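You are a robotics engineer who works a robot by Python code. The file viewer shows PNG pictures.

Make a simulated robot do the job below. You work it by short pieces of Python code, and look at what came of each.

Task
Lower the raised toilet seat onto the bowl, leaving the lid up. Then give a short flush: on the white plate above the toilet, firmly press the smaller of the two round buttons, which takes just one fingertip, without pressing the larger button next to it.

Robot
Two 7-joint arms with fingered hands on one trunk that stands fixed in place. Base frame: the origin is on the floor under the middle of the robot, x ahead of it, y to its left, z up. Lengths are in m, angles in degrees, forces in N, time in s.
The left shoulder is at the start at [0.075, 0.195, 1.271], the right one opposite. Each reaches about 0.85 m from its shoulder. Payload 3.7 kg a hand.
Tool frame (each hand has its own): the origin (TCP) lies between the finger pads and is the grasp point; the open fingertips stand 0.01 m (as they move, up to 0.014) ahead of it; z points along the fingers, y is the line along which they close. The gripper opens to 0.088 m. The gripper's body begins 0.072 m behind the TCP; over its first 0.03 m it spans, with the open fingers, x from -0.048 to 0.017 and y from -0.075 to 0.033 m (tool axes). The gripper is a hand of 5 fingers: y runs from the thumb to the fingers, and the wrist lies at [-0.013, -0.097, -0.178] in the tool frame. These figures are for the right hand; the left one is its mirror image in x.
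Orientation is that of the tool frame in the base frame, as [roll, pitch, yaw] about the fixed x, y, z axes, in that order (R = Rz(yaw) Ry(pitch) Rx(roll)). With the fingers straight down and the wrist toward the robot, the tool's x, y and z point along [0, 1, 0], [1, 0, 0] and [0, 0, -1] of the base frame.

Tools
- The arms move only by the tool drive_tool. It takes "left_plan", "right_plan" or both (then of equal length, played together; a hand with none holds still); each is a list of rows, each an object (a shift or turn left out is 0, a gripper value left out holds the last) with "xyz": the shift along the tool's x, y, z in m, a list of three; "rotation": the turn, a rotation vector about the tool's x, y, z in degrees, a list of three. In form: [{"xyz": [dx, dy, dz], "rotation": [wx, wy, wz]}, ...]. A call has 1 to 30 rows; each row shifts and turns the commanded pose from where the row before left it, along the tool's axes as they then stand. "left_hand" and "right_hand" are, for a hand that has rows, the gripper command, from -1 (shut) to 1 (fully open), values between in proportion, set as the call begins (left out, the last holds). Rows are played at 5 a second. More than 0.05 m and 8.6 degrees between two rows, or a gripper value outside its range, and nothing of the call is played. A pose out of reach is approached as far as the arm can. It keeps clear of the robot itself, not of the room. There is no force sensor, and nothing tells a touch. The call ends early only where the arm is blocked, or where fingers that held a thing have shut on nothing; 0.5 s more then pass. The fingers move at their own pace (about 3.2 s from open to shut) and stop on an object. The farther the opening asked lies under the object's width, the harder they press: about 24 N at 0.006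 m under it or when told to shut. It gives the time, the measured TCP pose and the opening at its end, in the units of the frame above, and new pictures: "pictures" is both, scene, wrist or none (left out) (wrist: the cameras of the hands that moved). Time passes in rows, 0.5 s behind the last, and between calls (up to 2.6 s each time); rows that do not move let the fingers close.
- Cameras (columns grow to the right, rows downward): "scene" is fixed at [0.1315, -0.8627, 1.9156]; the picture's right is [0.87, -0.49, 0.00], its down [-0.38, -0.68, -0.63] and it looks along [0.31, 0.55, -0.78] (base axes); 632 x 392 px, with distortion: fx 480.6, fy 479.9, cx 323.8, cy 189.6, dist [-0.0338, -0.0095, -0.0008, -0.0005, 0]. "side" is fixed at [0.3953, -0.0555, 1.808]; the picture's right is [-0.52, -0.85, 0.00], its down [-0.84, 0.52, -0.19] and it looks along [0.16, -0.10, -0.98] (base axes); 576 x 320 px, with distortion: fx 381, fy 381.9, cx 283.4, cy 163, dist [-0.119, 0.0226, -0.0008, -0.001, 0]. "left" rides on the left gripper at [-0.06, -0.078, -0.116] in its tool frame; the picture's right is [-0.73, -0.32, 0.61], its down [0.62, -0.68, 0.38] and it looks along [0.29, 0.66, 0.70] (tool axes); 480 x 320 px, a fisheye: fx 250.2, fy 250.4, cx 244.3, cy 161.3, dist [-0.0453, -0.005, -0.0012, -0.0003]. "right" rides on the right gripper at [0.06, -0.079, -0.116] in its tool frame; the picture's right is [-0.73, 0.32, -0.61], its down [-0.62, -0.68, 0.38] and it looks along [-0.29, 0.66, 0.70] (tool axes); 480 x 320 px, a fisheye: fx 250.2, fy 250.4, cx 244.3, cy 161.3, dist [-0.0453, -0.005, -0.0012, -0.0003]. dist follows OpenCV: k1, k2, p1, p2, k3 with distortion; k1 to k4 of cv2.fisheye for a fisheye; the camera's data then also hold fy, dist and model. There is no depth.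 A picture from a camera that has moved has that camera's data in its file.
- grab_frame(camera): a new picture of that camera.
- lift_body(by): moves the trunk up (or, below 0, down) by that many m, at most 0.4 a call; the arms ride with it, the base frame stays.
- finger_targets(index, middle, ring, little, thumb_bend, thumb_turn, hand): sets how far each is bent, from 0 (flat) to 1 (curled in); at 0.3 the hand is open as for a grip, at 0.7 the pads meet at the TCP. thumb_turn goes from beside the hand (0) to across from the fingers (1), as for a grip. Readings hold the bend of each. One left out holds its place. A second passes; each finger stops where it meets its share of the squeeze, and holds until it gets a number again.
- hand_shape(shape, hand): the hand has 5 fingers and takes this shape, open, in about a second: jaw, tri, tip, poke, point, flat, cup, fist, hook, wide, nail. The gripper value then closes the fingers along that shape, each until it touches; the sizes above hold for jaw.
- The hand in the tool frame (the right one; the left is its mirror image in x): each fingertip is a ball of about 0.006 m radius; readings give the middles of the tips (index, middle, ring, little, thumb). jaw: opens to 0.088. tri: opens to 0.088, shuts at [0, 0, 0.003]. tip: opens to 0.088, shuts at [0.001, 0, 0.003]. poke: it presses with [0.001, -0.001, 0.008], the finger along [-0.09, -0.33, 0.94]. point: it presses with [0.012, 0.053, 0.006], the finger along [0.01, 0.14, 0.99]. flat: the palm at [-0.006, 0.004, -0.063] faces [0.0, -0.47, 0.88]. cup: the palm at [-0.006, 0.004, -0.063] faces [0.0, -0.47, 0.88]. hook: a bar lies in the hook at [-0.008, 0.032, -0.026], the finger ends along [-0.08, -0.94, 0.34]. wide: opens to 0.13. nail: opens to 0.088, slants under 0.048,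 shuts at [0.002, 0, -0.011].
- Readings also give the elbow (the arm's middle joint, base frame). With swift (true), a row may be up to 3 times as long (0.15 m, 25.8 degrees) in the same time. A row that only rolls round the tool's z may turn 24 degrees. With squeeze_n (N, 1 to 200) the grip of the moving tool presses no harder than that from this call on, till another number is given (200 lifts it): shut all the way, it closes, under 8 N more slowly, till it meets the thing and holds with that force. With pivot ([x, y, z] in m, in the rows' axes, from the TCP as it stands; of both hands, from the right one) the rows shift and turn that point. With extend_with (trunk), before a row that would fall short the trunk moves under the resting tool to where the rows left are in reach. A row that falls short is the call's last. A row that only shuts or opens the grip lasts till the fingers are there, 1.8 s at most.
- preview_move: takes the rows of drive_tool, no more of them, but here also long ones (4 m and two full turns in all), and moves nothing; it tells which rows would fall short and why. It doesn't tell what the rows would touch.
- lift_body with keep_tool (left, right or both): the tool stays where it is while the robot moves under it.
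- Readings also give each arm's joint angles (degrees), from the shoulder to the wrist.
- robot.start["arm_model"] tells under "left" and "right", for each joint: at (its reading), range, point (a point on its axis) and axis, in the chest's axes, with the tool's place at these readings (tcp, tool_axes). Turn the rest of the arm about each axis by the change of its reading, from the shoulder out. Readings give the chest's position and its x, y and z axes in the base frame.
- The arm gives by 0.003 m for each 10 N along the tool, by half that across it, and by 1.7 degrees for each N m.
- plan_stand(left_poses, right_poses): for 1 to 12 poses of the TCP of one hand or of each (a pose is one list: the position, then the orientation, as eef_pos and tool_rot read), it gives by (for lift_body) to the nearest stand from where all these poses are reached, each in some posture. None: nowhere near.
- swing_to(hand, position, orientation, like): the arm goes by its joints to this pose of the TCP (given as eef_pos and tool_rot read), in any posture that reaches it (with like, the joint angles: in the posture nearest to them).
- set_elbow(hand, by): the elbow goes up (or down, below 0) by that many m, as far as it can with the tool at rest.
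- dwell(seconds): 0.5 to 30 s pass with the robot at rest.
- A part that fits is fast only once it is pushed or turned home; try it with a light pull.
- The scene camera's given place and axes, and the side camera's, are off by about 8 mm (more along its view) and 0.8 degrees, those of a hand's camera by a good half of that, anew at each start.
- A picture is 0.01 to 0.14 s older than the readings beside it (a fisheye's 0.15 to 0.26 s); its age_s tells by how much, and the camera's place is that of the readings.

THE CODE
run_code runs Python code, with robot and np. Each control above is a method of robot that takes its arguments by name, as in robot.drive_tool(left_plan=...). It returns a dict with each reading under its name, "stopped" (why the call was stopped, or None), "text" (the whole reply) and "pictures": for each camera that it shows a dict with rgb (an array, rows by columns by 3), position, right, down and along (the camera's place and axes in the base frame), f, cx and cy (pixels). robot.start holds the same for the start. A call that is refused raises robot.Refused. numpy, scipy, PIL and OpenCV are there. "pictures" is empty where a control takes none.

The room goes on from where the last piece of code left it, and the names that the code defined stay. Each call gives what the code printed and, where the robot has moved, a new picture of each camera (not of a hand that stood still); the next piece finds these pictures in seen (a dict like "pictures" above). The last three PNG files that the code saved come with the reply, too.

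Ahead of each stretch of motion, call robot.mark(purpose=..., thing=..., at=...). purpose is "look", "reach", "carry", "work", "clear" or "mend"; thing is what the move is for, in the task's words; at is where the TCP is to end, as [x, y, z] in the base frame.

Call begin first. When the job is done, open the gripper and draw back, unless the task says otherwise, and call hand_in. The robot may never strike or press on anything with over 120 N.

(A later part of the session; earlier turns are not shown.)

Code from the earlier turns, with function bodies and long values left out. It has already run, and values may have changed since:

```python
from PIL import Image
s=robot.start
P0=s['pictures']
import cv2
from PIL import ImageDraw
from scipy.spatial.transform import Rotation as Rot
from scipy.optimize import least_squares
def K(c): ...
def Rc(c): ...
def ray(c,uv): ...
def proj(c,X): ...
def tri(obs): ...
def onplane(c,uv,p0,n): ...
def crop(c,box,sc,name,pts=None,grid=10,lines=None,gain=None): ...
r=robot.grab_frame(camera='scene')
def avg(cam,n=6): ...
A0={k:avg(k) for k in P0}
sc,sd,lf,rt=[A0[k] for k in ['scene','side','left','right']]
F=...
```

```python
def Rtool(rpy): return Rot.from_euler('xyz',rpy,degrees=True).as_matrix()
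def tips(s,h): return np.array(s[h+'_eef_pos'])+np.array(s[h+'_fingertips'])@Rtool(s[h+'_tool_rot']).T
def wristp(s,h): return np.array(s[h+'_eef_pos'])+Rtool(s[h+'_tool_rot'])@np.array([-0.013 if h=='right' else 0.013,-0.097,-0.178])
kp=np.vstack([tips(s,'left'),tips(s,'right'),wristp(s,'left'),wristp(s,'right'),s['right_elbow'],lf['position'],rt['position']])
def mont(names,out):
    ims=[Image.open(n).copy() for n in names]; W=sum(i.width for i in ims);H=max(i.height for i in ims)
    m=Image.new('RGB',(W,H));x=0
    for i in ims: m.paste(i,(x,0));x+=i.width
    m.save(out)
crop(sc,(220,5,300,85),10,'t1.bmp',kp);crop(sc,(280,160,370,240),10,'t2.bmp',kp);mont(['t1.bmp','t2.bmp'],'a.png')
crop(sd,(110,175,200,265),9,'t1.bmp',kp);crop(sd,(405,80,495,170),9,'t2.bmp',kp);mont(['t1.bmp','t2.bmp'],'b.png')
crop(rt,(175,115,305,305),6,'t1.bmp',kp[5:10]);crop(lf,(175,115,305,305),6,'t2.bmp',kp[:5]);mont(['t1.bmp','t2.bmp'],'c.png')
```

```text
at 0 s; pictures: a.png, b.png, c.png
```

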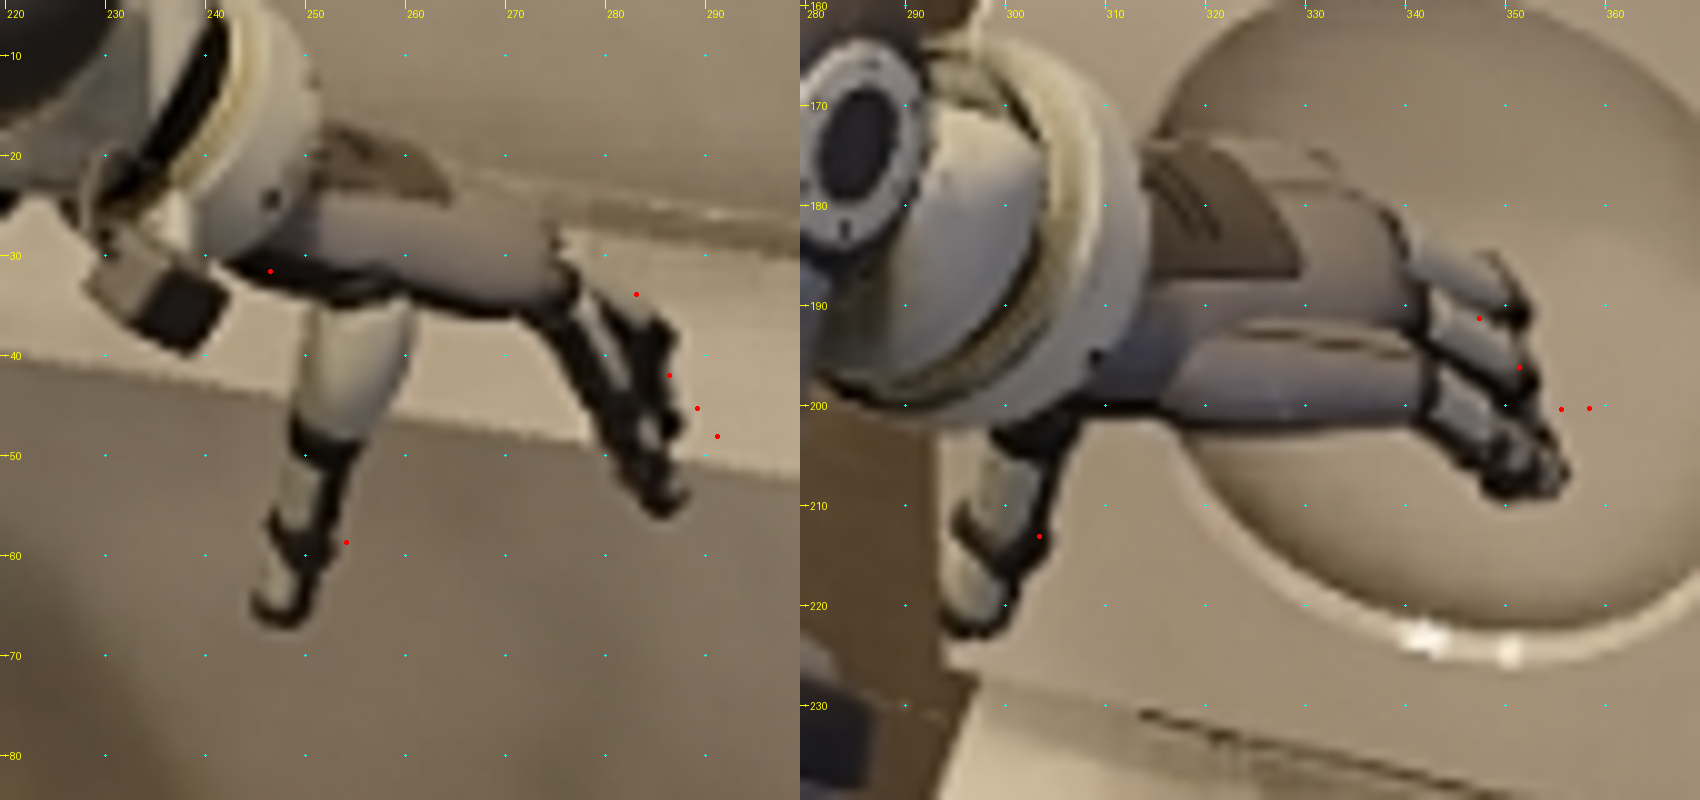

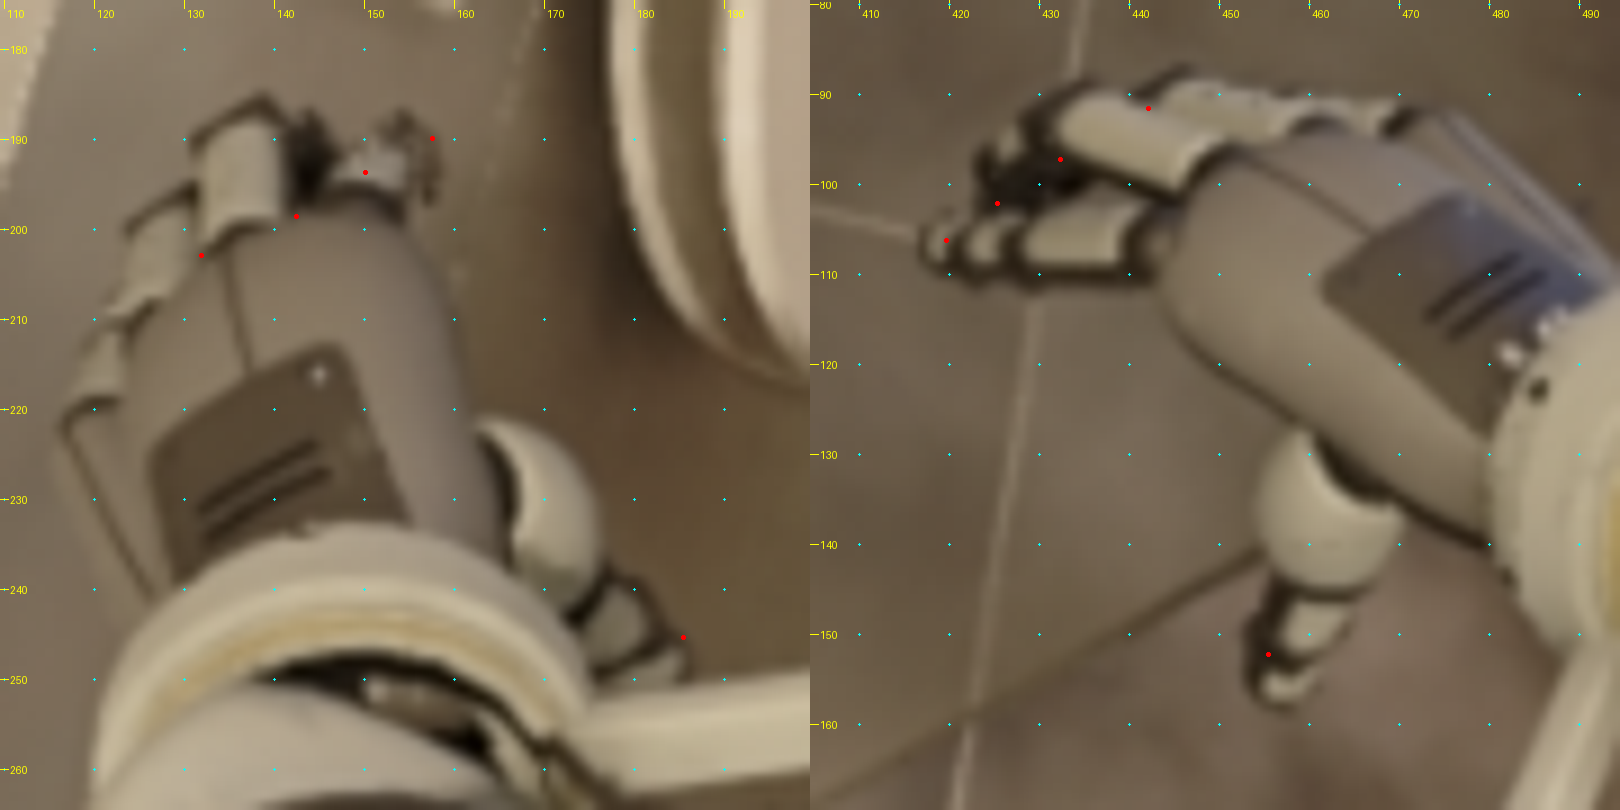

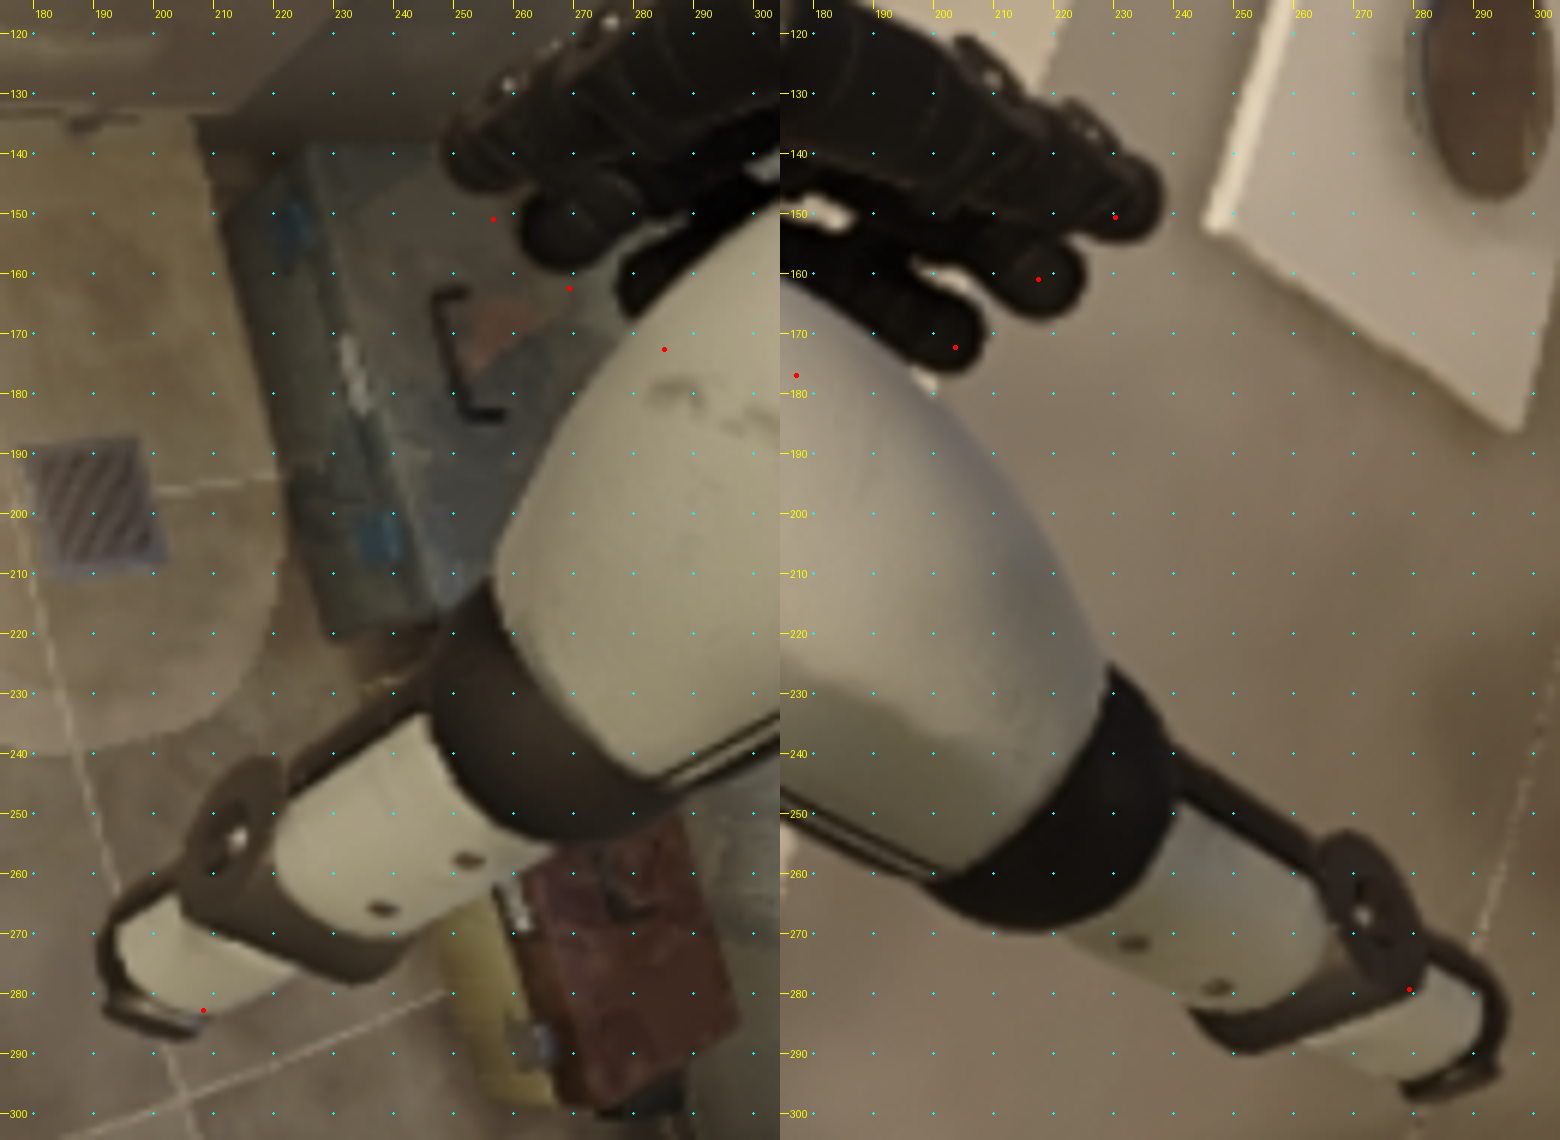

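```python
crop(sd,(230,30,550,320),5,'a.png',gain=0.8)
crop(sc,(360,260,632,392),6,'b.png',gain=0.7)
crop(lf,(370,60,480,290),6,'t1.bmp');crop(rt,(90,120,270,320),6,'t2.bmp');mont(['t1.bmp','t2.bmp'],'c.png')
```

```text
at 0 s; pictures: a.png, b.png, c.png
```

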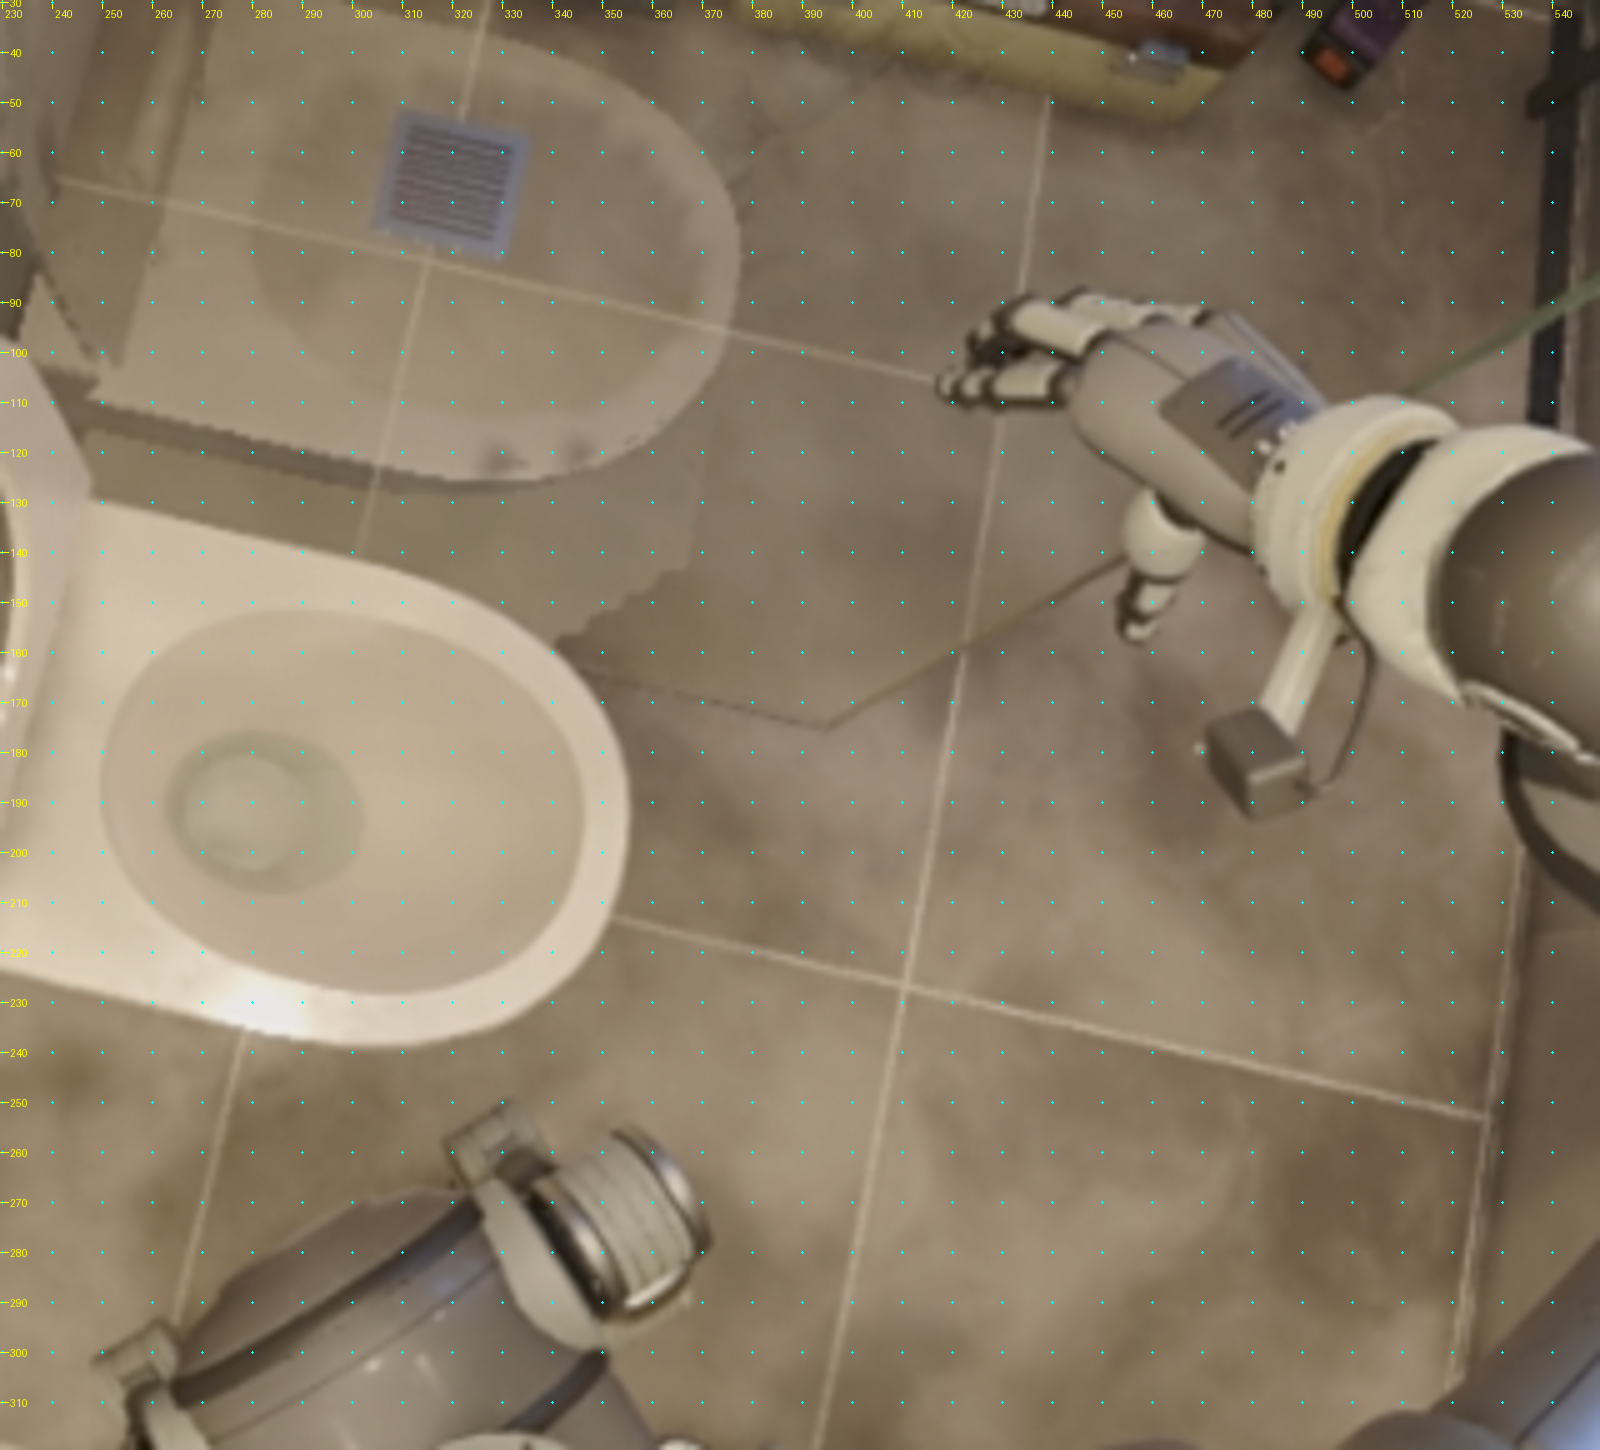

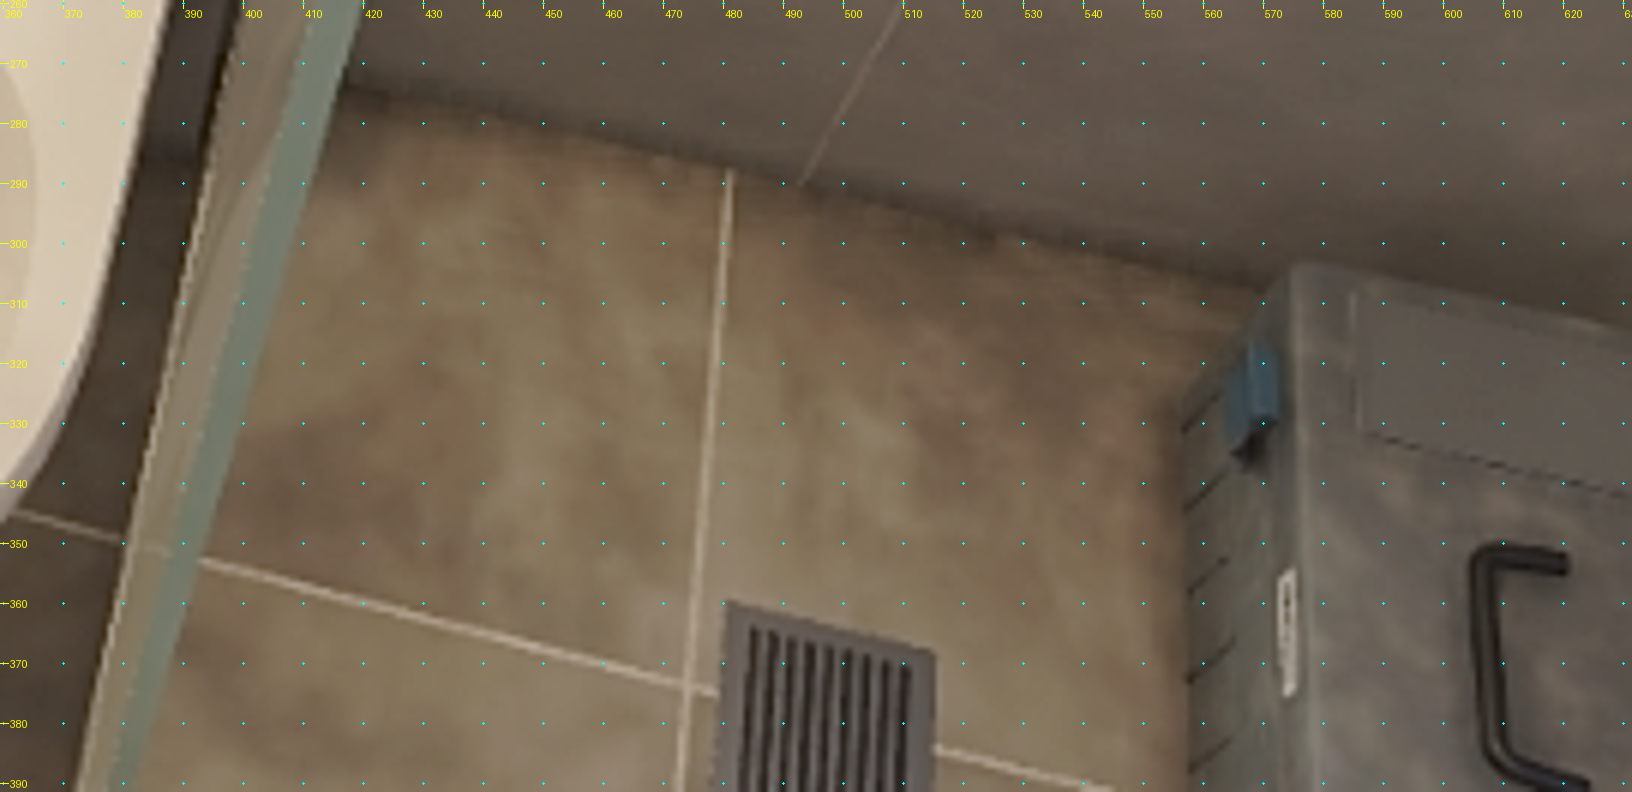

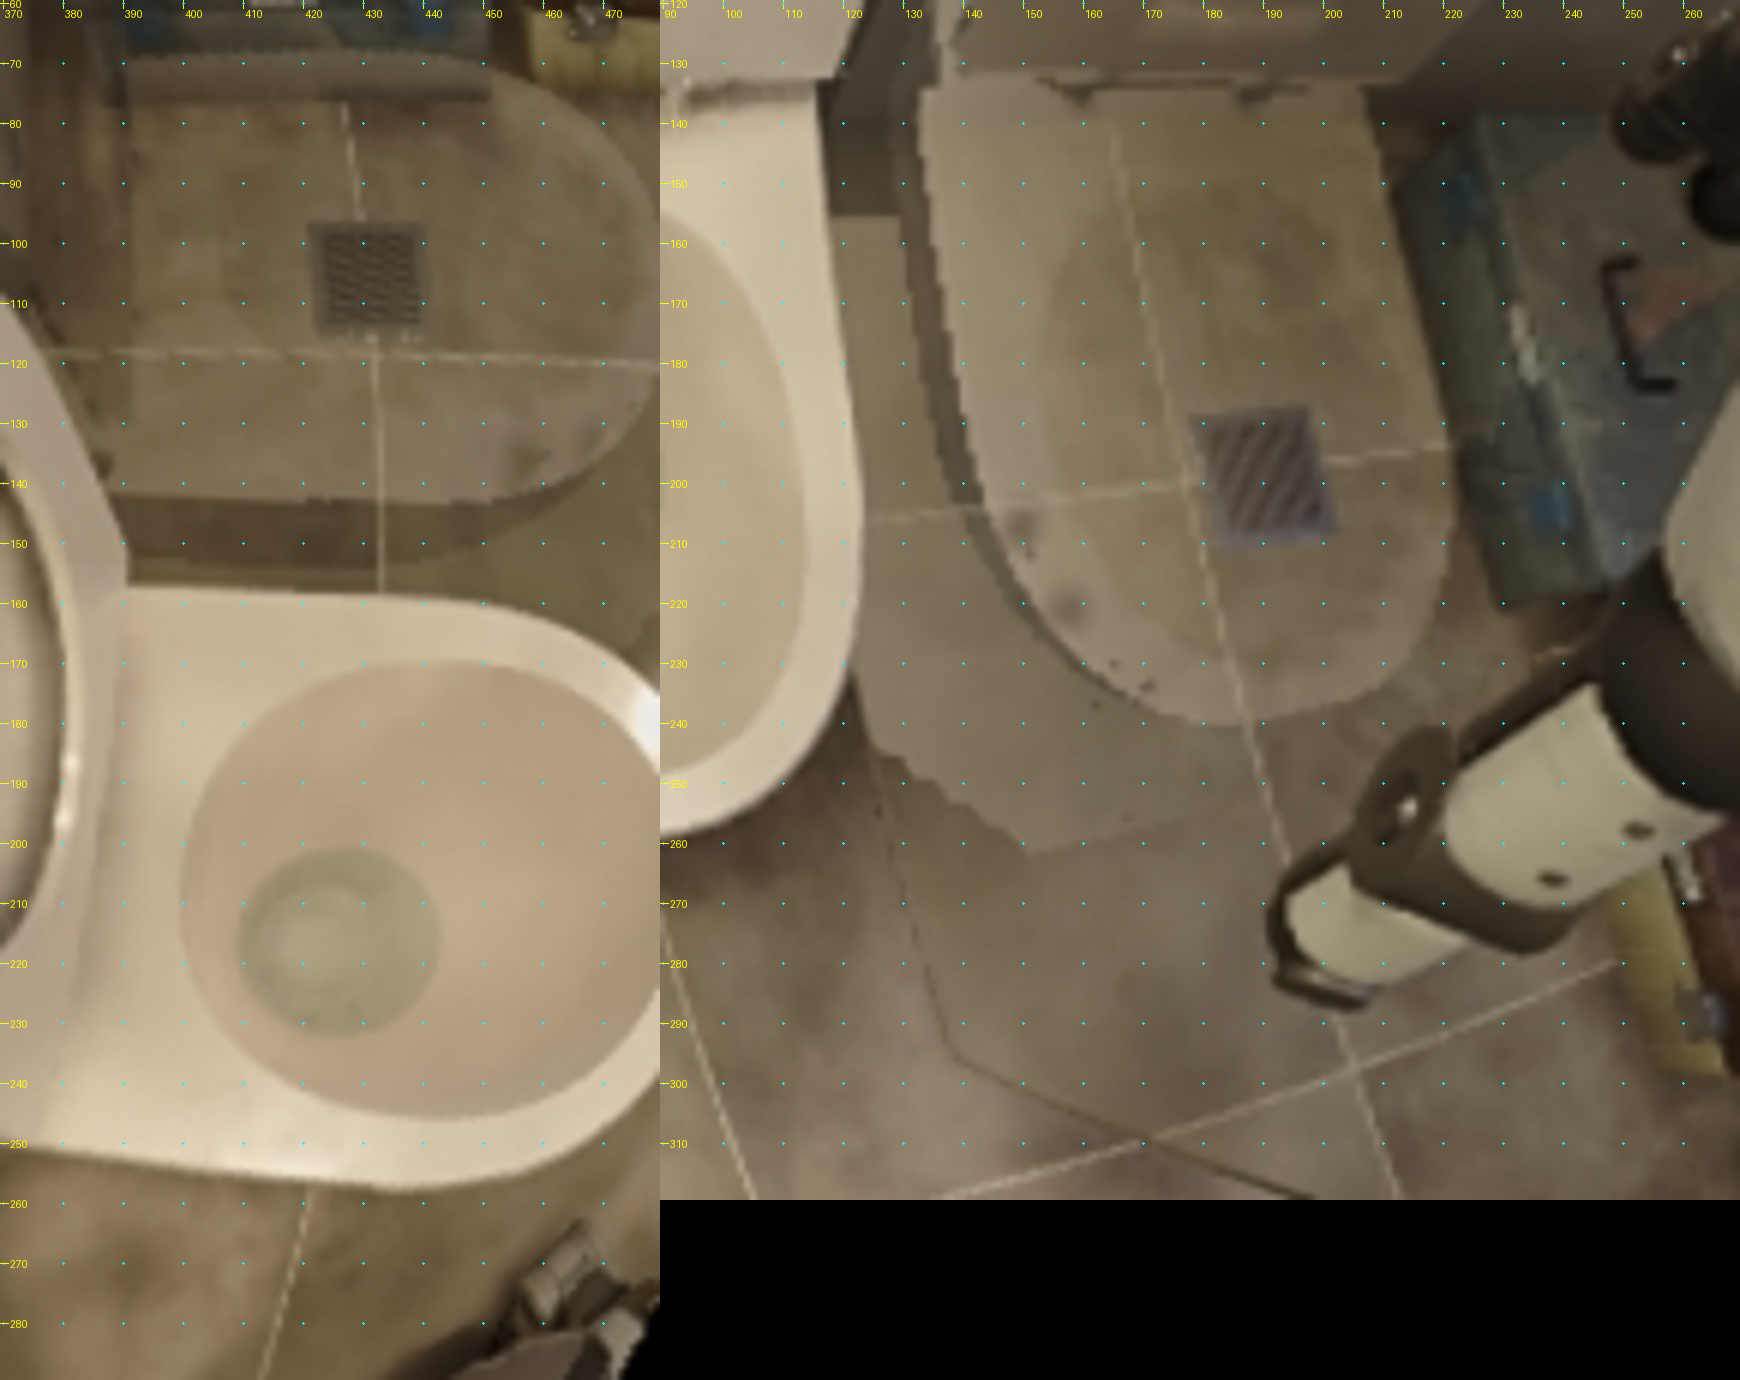

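```python
FL={'x1':dict(scene=(474,373.7),side=(315.3,81.8),left=(431.8,118.3),right=(177.3,199.7)),
'd1':dict(scene=(480.5,359.5),side=(304,75.3),left=(422.3,115.5),right=(177.3,188.7)),
'd2':dict(scene=(515.5,368),side=(310,51),left=(420.5,96.5),right=(197.5,187)),
'x2':dict(side=(430.3,108.5),right=(205,297.7)),
'gl':dict(side=(394.5,175),right=(138.5,295.8))}
F['seatBL']=dict(scene=(294,226),right=(32.7,134.5),side=(222.5,222.3))
F['water']=dict(scene=(328.8,309.5),side=(282.6,192),left=(425.9,216.5),right=(76.3,196.6))
tl,tr=tips(s,'left'),tips(s,'right')
KN=[('right',tr[0],(255,139.7),1.5),('right',tr[1],(268,152.8),1.5),('right',tr[2],(283.5,162.5),2),('right',tr[4],(202,274),3),
('left',tl[0],(231,147.5),1.5),('left',tl[1],(218,160.5),1.5),('left',tl[2],(201.5,169.5),1.5),('left',tl[4],(284,285),3),
('scene',tl[0],(285.5,53.7),.8),('scene',tl[4],(247.7,64.3),.8),('scene',tr[4],(297,219.5),.8),('scene',tr[3],(353.3,206.7),1),
('side',tr[0],(419.9,106.5),1),('side',tr[4],(456.5,154.3),1),('side',tl[0],(154.5,191.5),1.2),('side',tl[4],(181.5,247.5),1.5)]
cams=['scene','side','left','right']
def corr(c,p):
    c=dict(c);R=Rc(c);c['position']=c['position']+R@p[:3];R=R@Rot.from_rotvec(p[3:]).as_matrix()
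    c['right'],c['down'],c['along']=R.T;return c
names=list(F)+list(FL);ALL={**F,**FL}
X0=np.array([tri([(A0[c],np.array(uv)) for c,uv in ALL[k].items()])[0] for k in names])
def prior(k): 
    m=1 if k in('scene','side') else .6
    return np.array([.006,.006,.010,.01,.01,.01])*m
def res(x):
    C={k:corr(A0[k],x[6*i:6*i+6]) for i,k in enumerate(cams)};X=dict(zip(names,x[24:].reshape(-1,3)));r=[]
    for i,k in enumerate(cams): r+=list(x[6*i:6*i+6]/prior(k))
    for k in names:
        for c,uv in ALL[k].items(): r+=list((proj(C[c],X[k])-uv)/.5)
        if k in FL: r.append(X[k][2]/.002)
    for c,P,uv,sg in KN: r+=list((proj(C[c],P)-uv)/sg)
    r+=[(X['TL'][2]-X['TR'][2])/.0005,(X['BL'][2]-X['BR'][2])/.0005,(X['seatBL'][2]-X['seatBR'][2])/.001]+list((X['TL']-X['BL'])[:2]/.0005)+list((X['TR']-X['BR'])[:2]/.0005)
    return np.array(r)
o=least_squares(res,np.r_[np.zeros(24),X0.ravel()],x_scale=.01)
print(o.cost,len(o.fun),np.abs(o.fun).max());CP={k:o.x[6*i:6*i+6] for i,k in enumerate(cams)};print(CP)
XX=dict(zip(names,o.x[24:].reshape(-1,3)));cov=np.linalg.inv(o.jac.T@o.jac);sdv=np.sqrt(np.diag(cov))[24:].reshape(-1,3)
for k,e in zip(names,sdv): print(k,XX[k],e)
C0={k:corr(A0[k],CP[k]) for k in cams}
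for a,b in [('TL','TR'),('BL','BR'),('seatBL','seatBR'),('x2','x1')]:
    d=XX[b]-XX[a];print(a,b,np.linalg.norm(d),np.degrees(np.arctan2(d[1],d[0])))
for c,L in [('side',[(352,213),(527,253)]),('side',[(393,320),(439,50)]),('side',[(265,293),(322,52)])]:
    p=onplane(C0[c],np.array(L),[0,0,0],np.array([0,0,1.]));d=p[1]-p[0];print(np.degrees(np.arctan2(d[1],d[0])))
```

```text
20.40188885165788 168 1.9268490744207873
{'scene': array([ 0.0078, -0.0042,  0.0031,  0.0083,  0.0038,  0.0064]), 'side': array([ 0.0037,  0.0019,  0.0076,  0.0071, -0.0025, -0.0024]), 'left': array([-0.0007,  0.0018,  0.0077,  0.0018,  0.002 ,  0.0033]), 'right': array([ 0.0008,  0.0069,  0.003 , -0.0032,  0.0043, -0.0072])}
TL [0.6582 0.1103 1.0924] [0.0013 0.001  0.0014]
TR [ 0.8213 -0.0507  1.0926] [0.0017 0.0011 0.0014]
BR [ 0.8211 -0.0506  0.947 ] [0.0017 0.0011 0.0018]
BL [0.6583 0.1105 0.9471] [0.0013 0.001  0.0018]
small [ 0.776  -0.0169  1.0181] [0.0019 0.0012 0.0021]
big [0.7081 0.0483 1.0206] [0.0018 0.0011 0.0022]
seatBR [ 0.8114 -0.1595  0.4465] [0.003  0.0021 0.0035]
grout [0.7101 0.0715 1.1485] [0.0017 0.001  0.0017]
seatBL [0.5528 0.0985 0.4465] [0.0025 0.0024 0.0036]
water [ 0.5607 -0.1533  0.1926] [0.0033 0.0026 0.0057]
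x1 [ 0.9705 -0.597  -0.    ] [0.0043 0.0035 0.0019]
d1 [ 1.0301 -0.5655 -0.0001] [0.0044 0.0035 0.0019]
d2 [ 1.1287 -0.664   0.0002] [0.0047 0.0037 0.0019]
x2 [ 0.547  -1.0213 -0.0001] [0.0045 0.0045 0.002 ]
gl [ 0.366  -0.6687 -0.    ] [0.0041 0.0036 0.002 ]
TL TR 0.22915724262103088 -44.63041719236353
BL BR 0.22899107567207763 -44.694065622125244
seatBL seatBR 0.3653186051556063 -44.93976187782031
x2 x1 0.599470039957213 45.05155838692981
-134.95218246729567
-44.92740241353626
-44.9282655569935
at 0 s; pictures: none, as the robot has not moved
```

```python
from scipy.ndimage import map_coordinates
RT=Rot.from_euler('z',-44.9,degrees=True).as_matrix();OT=np.array([0.7400,0.0296,0])
W=lambda p:np.array(p)@RT.T+OT
T=lambda p:(np.array(p)-OT)@RT
for k in names: print(k,T(XX[k]))
print('sh',T([.075,.195,1.27]),T([.075,-.195,1.27]),'tcp',T(s['left_eef_pos']),T(s['right_eef_pos']))
def cv_(L,x0,y0,k): return np.array(L)/k+[x0-.5,y0-.5]
E={'sb':dict(scene=cv_([(100,1012),(200,925),(300,885),(430,868),(550,877),(700,912),(850,975),(950,1055),(1050,1190)],290,55,10),
  side=cv_([(670,385),(600,490),(550,630),(510,770),(488,930),(490,1070),(520,1165)],120,45,7),
  left=cv_([(655,440),(615,540),(590,680),(580,800),(585,930),(610,1050)],220,20,5),
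  right=cv_([(170,425),(250,342),(400,273),(550,254),(700,272),(820,330),(890,400)],20,0,8)),
 'lf':dict(scene=cv_([(250,858),(350,822),(450,812),(600,822),(750,868),(900,942)],290,55,10),
  side=cv_([(600,390),(530,495),(480,630),(445,770),(428,930),(435,1070)],120,45,7),
  left=cv_([(590,470),(560,560),(538,680),(533,800),(542,930),(570,1040)],220,20,5),
  right=cv_([(250,305),(400,226),(550,206),(700,222),(820,285)],20,0,8))}
def outline(p,t):
    a0,bt,zt,tilt,w,e=p[:6];n=p[6] if len(p)>6 else 2
    a=a0+w*np.sign(np.sin(t))*np.abs(np.sin(t))**(2/n);d=e*(1-np.abs(np.cos(t))**(2/n))
    return W(np.c_[a,bt-d*np.sin(tilt),zt-d*np.cos(tilt)])
tt=np.linspace(-1.55,1.55,400)
def cdist(U,Q):
    i=np.argmin(((Q[:,None]-U[None,1:-1])**2).sum(2),1)+1;tg=U[i+1]-U[i-1];tg/=np.linalg.norm(tg,axis=1)[:,None]
    d=Q-U[i];return d[:,0]*tg[:,1]-d[:,1]*tg[:,0]
def fitE(obs,p0,CC):
    f=lambda p:np.concatenate([cdist(proj(CC[c],outline(p,tt)),Q)/.3 for c,Q in obs.items()]+[[(p[4]-.1825)/.003,(p[6]-2)/.3]])
    o=least_squares(f,p0,x_scale=[.01]*6+[.1],loss='soft_l1');return o.x,np.sqrt(np.mean(o.fun**2))*.3
def snap(c,U,cen,pol,rng=1.6):
    g=c['rgb'].astype(float).mean(2);tg=np.gradient(U,axis=0);n=np.c_[tg[:,1],-tg[:,0]];n/=np.linalg.norm(n,axis=1)[:,None]
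    if ((U-cen)*n).sum(1).mean()<0:n=-n
    ss=np.arange(-rng,rng+.01,.1);out=[]
    for u,m in zip(U,n):
        f=lambda s_:map_coordinates(g,[u[1]+s_*m[1],u[0]+s_*m[0]],order=3,prefilter=False)
        gr=pol*(f(ss+.3)-f(ss-.3));j=gr.argmax()
        if 0<j<len(ss)-1 and gr[j]>3: out.append(u+ss[j]*m)
    return np.array(out)
PP={}
for k in E: PP[k],e=fitE(E[k],[0,-.05,.87,.05,.18,.2,2],C0);print(k,PP[k],e)
PP['sf']=PP['sb']+[0,-.013,0,0,0,0,0];PP['lb']=PP['lf']+[0,.01,0,0,0,0,0]
for k,pol in [('sb',-1),('sf',1),('lf',1),('lb',-1)]:
    for it in range(2):
        ob={c:snap(C0[c],proj(C0[c],outline(PP[k],np.linspace(-.95,.95,50))),proj(C0[c],W([0,-.07,.6])),pol) for c in cams}
        PP[k],e=fitE(ob,PP[k],C0)
    print(k,PP[k],e,np.degrees(PP[k][3]))
LL=[(outline(PP[k],tt),col) for k,col in zip(PP,['red','blue','green','magenta'])]
crop(C0['side'],(165,80,260,235),7,'t1.bmp',lines=LL);crop(C0['left'],(310,95,400,255),7,'t2.bmp',lines=LL);mont(['t1.bmp','t2.bmp'],'a.png')
crop(C0['right'],(20,0,160,150),7,'b.png',lines=LL)
```

```text
TL [-0.1149 -0.0005  1.0924]
TR [0.1142 0.0005 1.0926]
BR [0.114  0.0005 0.947 ]
BL [-0.115  -0.0004  0.9471]
small [ 0.0583 -0.0076  1.0181]
big [-0.0358 -0.0093  1.0206]
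seatBR [ 0.184  -0.0836  0.4465]
grout [-0.0507  0.0086  1.1485]
seatBL [-0.1813 -0.0833  0.4465]
water [ 0.0021 -0.2561  0.1926]
x1 [ 0.6056 -0.2812 -0.    ]
d1 [ 0.6255 -0.2168 -0.0001]
d2 [ 0.7649 -0.217   0.0002]
x2 [ 0.6051 -0.8806 -0.0001]
gl [ 0.228  -0.7587 -0.    ]
sh [-0.5878 -0.3522  1.27  ] [-0.3125 -0.6285  1.27  ] tcp [-0.1998 -0.1236  1.2115] [ 0.0512 -0.5221  1.1906]
sb [-0.0005 -0.04    0.8899  0.0623  0.1818  0.2233  2.2206] 0.22289759590300226
lf [-0.0003 -0.0175  0.8931  0.125   0.1822  0.1936  2.0766] 0.35125926216493
sb [ 0.     -0.0398  0.89    0.1361  0.1864  0.2261  2.2004] 0.29457862441679783 7.798884171299429
sf [ 0.0004 -0.0534  0.8929  0.0576  0.1821  0.2485  2.2522] 0.14875291867308096 3.298133886719274
lf [ 0.0004 -0.0185  0.892   0.0866  0.1827  0.2457  2.2483] 0.15516505003585426 4.961595750972826
lb [ 0.0003 -0.0087  0.8921  0.1152  0.1825  0.2253  2.228 ] 0.14581077173993726 6.601493357786513
at 0 s; pictures: a.png, b.png
```

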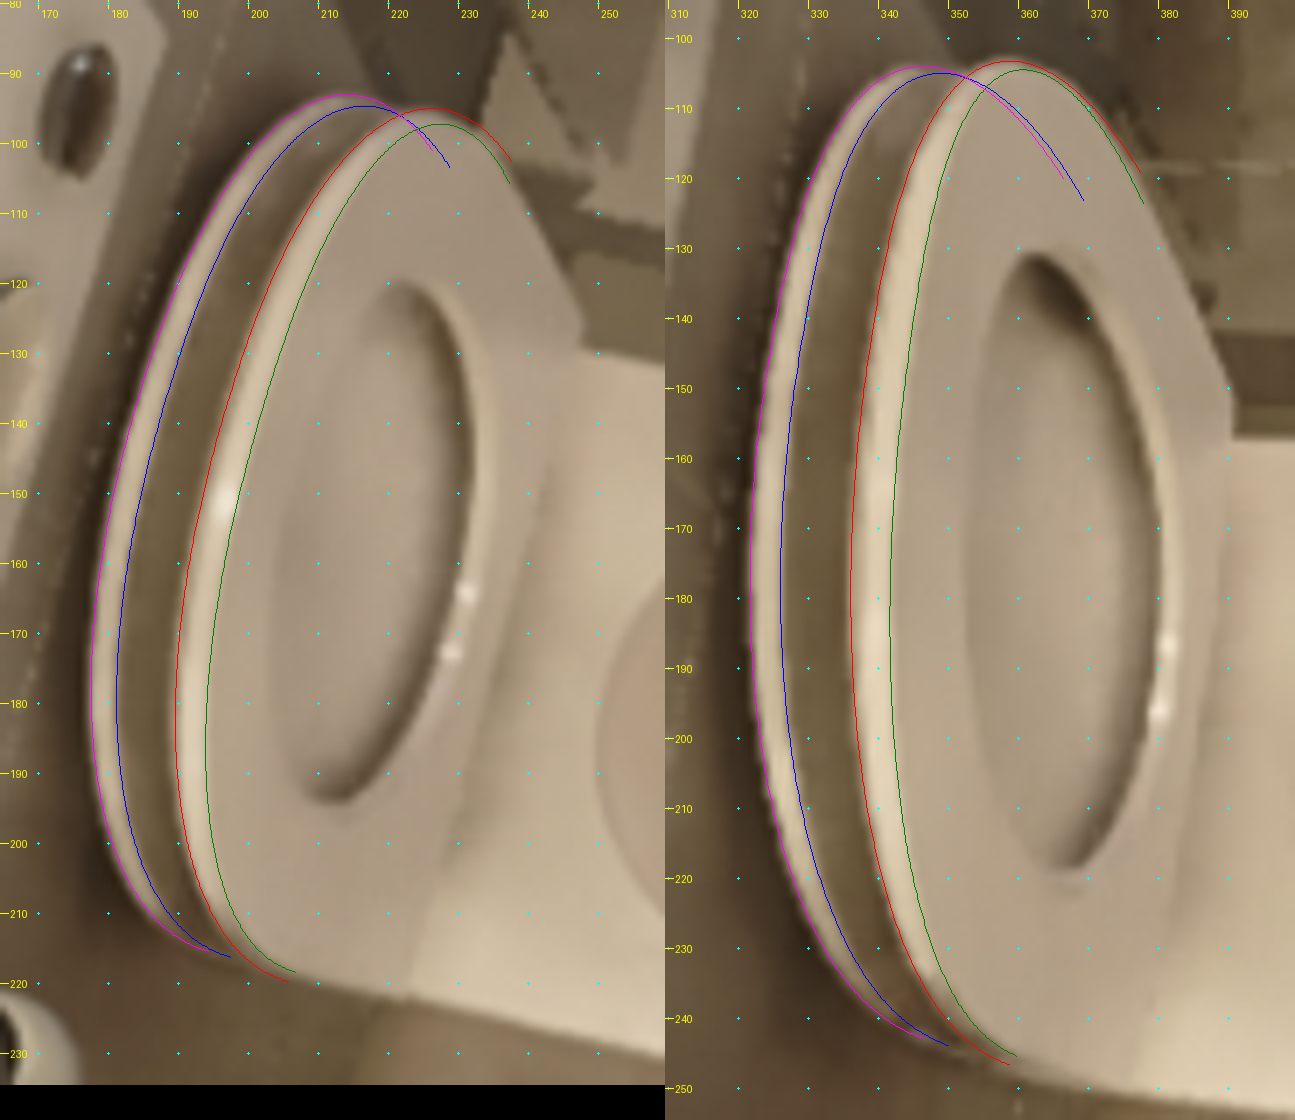

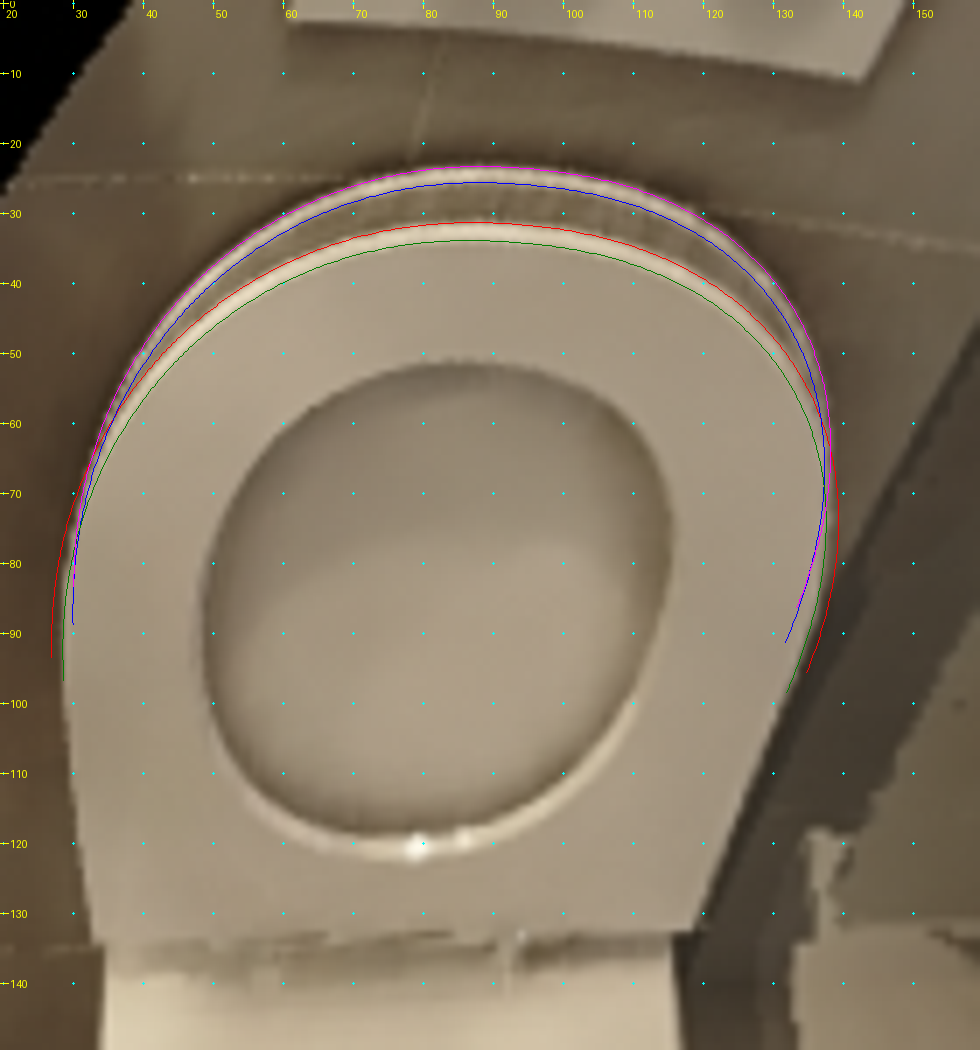

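```python
Eb=dict(side=cv_([(330,555),(450,592),(560,660),(620,760),(625,860),(580,965),(480,1032),(380,1047)],230,30,5),
 right=cv_([(135,660),(170,810),(270,970),(400,1060),(520,1077),(650,1050),(770,950),(825,790)],20,125,8),
 scene=cv_([(50,900),(58,1020),(130,1110),(230,1162),(330,1170),(430,1135),(520,1045),(570,930)],262,125,5),
 left=cv_([(400,596),(520,610),(620,655),(400,1189),(520,1177),(620,1130)],370,60,6))
def fitB(obs,p0):
    f=lambda p:np.concatenate([cdist(proj(C0[c],outline(p,tt)),Q)/.3 for c,Q in obs.items()]+[[(p[3]+np.pi/2)/.001,(p[6]-2.25)/.1]])
    o=least_squares(f,p0,x_scale=[.01]*6+[.1],loss='soft_l1');return o.x,np.sqrt(np.mean(o.fun**2))*.3
pb,e=fitB(Eb,[0,-.52,.42,-np.pi/2,.18,.24,2.25]);print(pb,e)
for it in range(2):
    ob={c:snap(C0[c],proj(C0[c],outline(pb,np.linspace(-1.45,1.45,60))),proj(C0[c],W([0,-.3,.42])),-1) for c in ['scene','side','right']}
    pb,e=fitB(ob,pb);print(pb,e)
for nm,o_ in {'knee_r':dict(scene=(184,240),side=(353,274)),'wheel':dict(scene=(252,352),side=(329,259),right=(41,258)),'pul':dict(scene=(235,335),side=(353,274),right=(28,277))}.items():
    print(nm,*tri([(C0[c],np.array(uv)) for c,uv in o_.items()]))
print('hinge',T(tri([(C0['scene'],np.array((366,246))),(C0['right'],np.array((95,136)))])[0]))
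crop(sc,(30,190,300,392),5,'a.png',gain=.7)
crop(sc,(285,215,400,265),12,'b.png')
```

```text
[ 0.0003 -0.5293  0.4032 -1.5707  0.1789  0.2352  2.2765] 0.5356033796059139
[ 0.0006 -0.5293  0.4032 -1.5707  0.1782  0.2438  2.2879] 0.3559386264752678
[ 0.0007 -0.5294  0.4032 -1.5706  0.1783  0.2437  2.2823] 0.33689093716974045
knee_r [ 0.2032 -0.1386  0.9339] [array([17.7, -2.7]), array([ 6.9, 18.4])]
wheel [ 0.2289 -0.1724  0.2185] [array([-0.6,  0.5]), array([ 0.1, -1.1]), array([-0.7, -0.4])]
pul [ 0.1765 -0.2011  0.4899] [array([-5.8,  0.9]), array([ 0.9, -3.2]), array([ 0.5, -3. ])]
hinge [ 0.0924 -0.0692  0.398 ]
at 0 s; pictures: a.png, b.png
```

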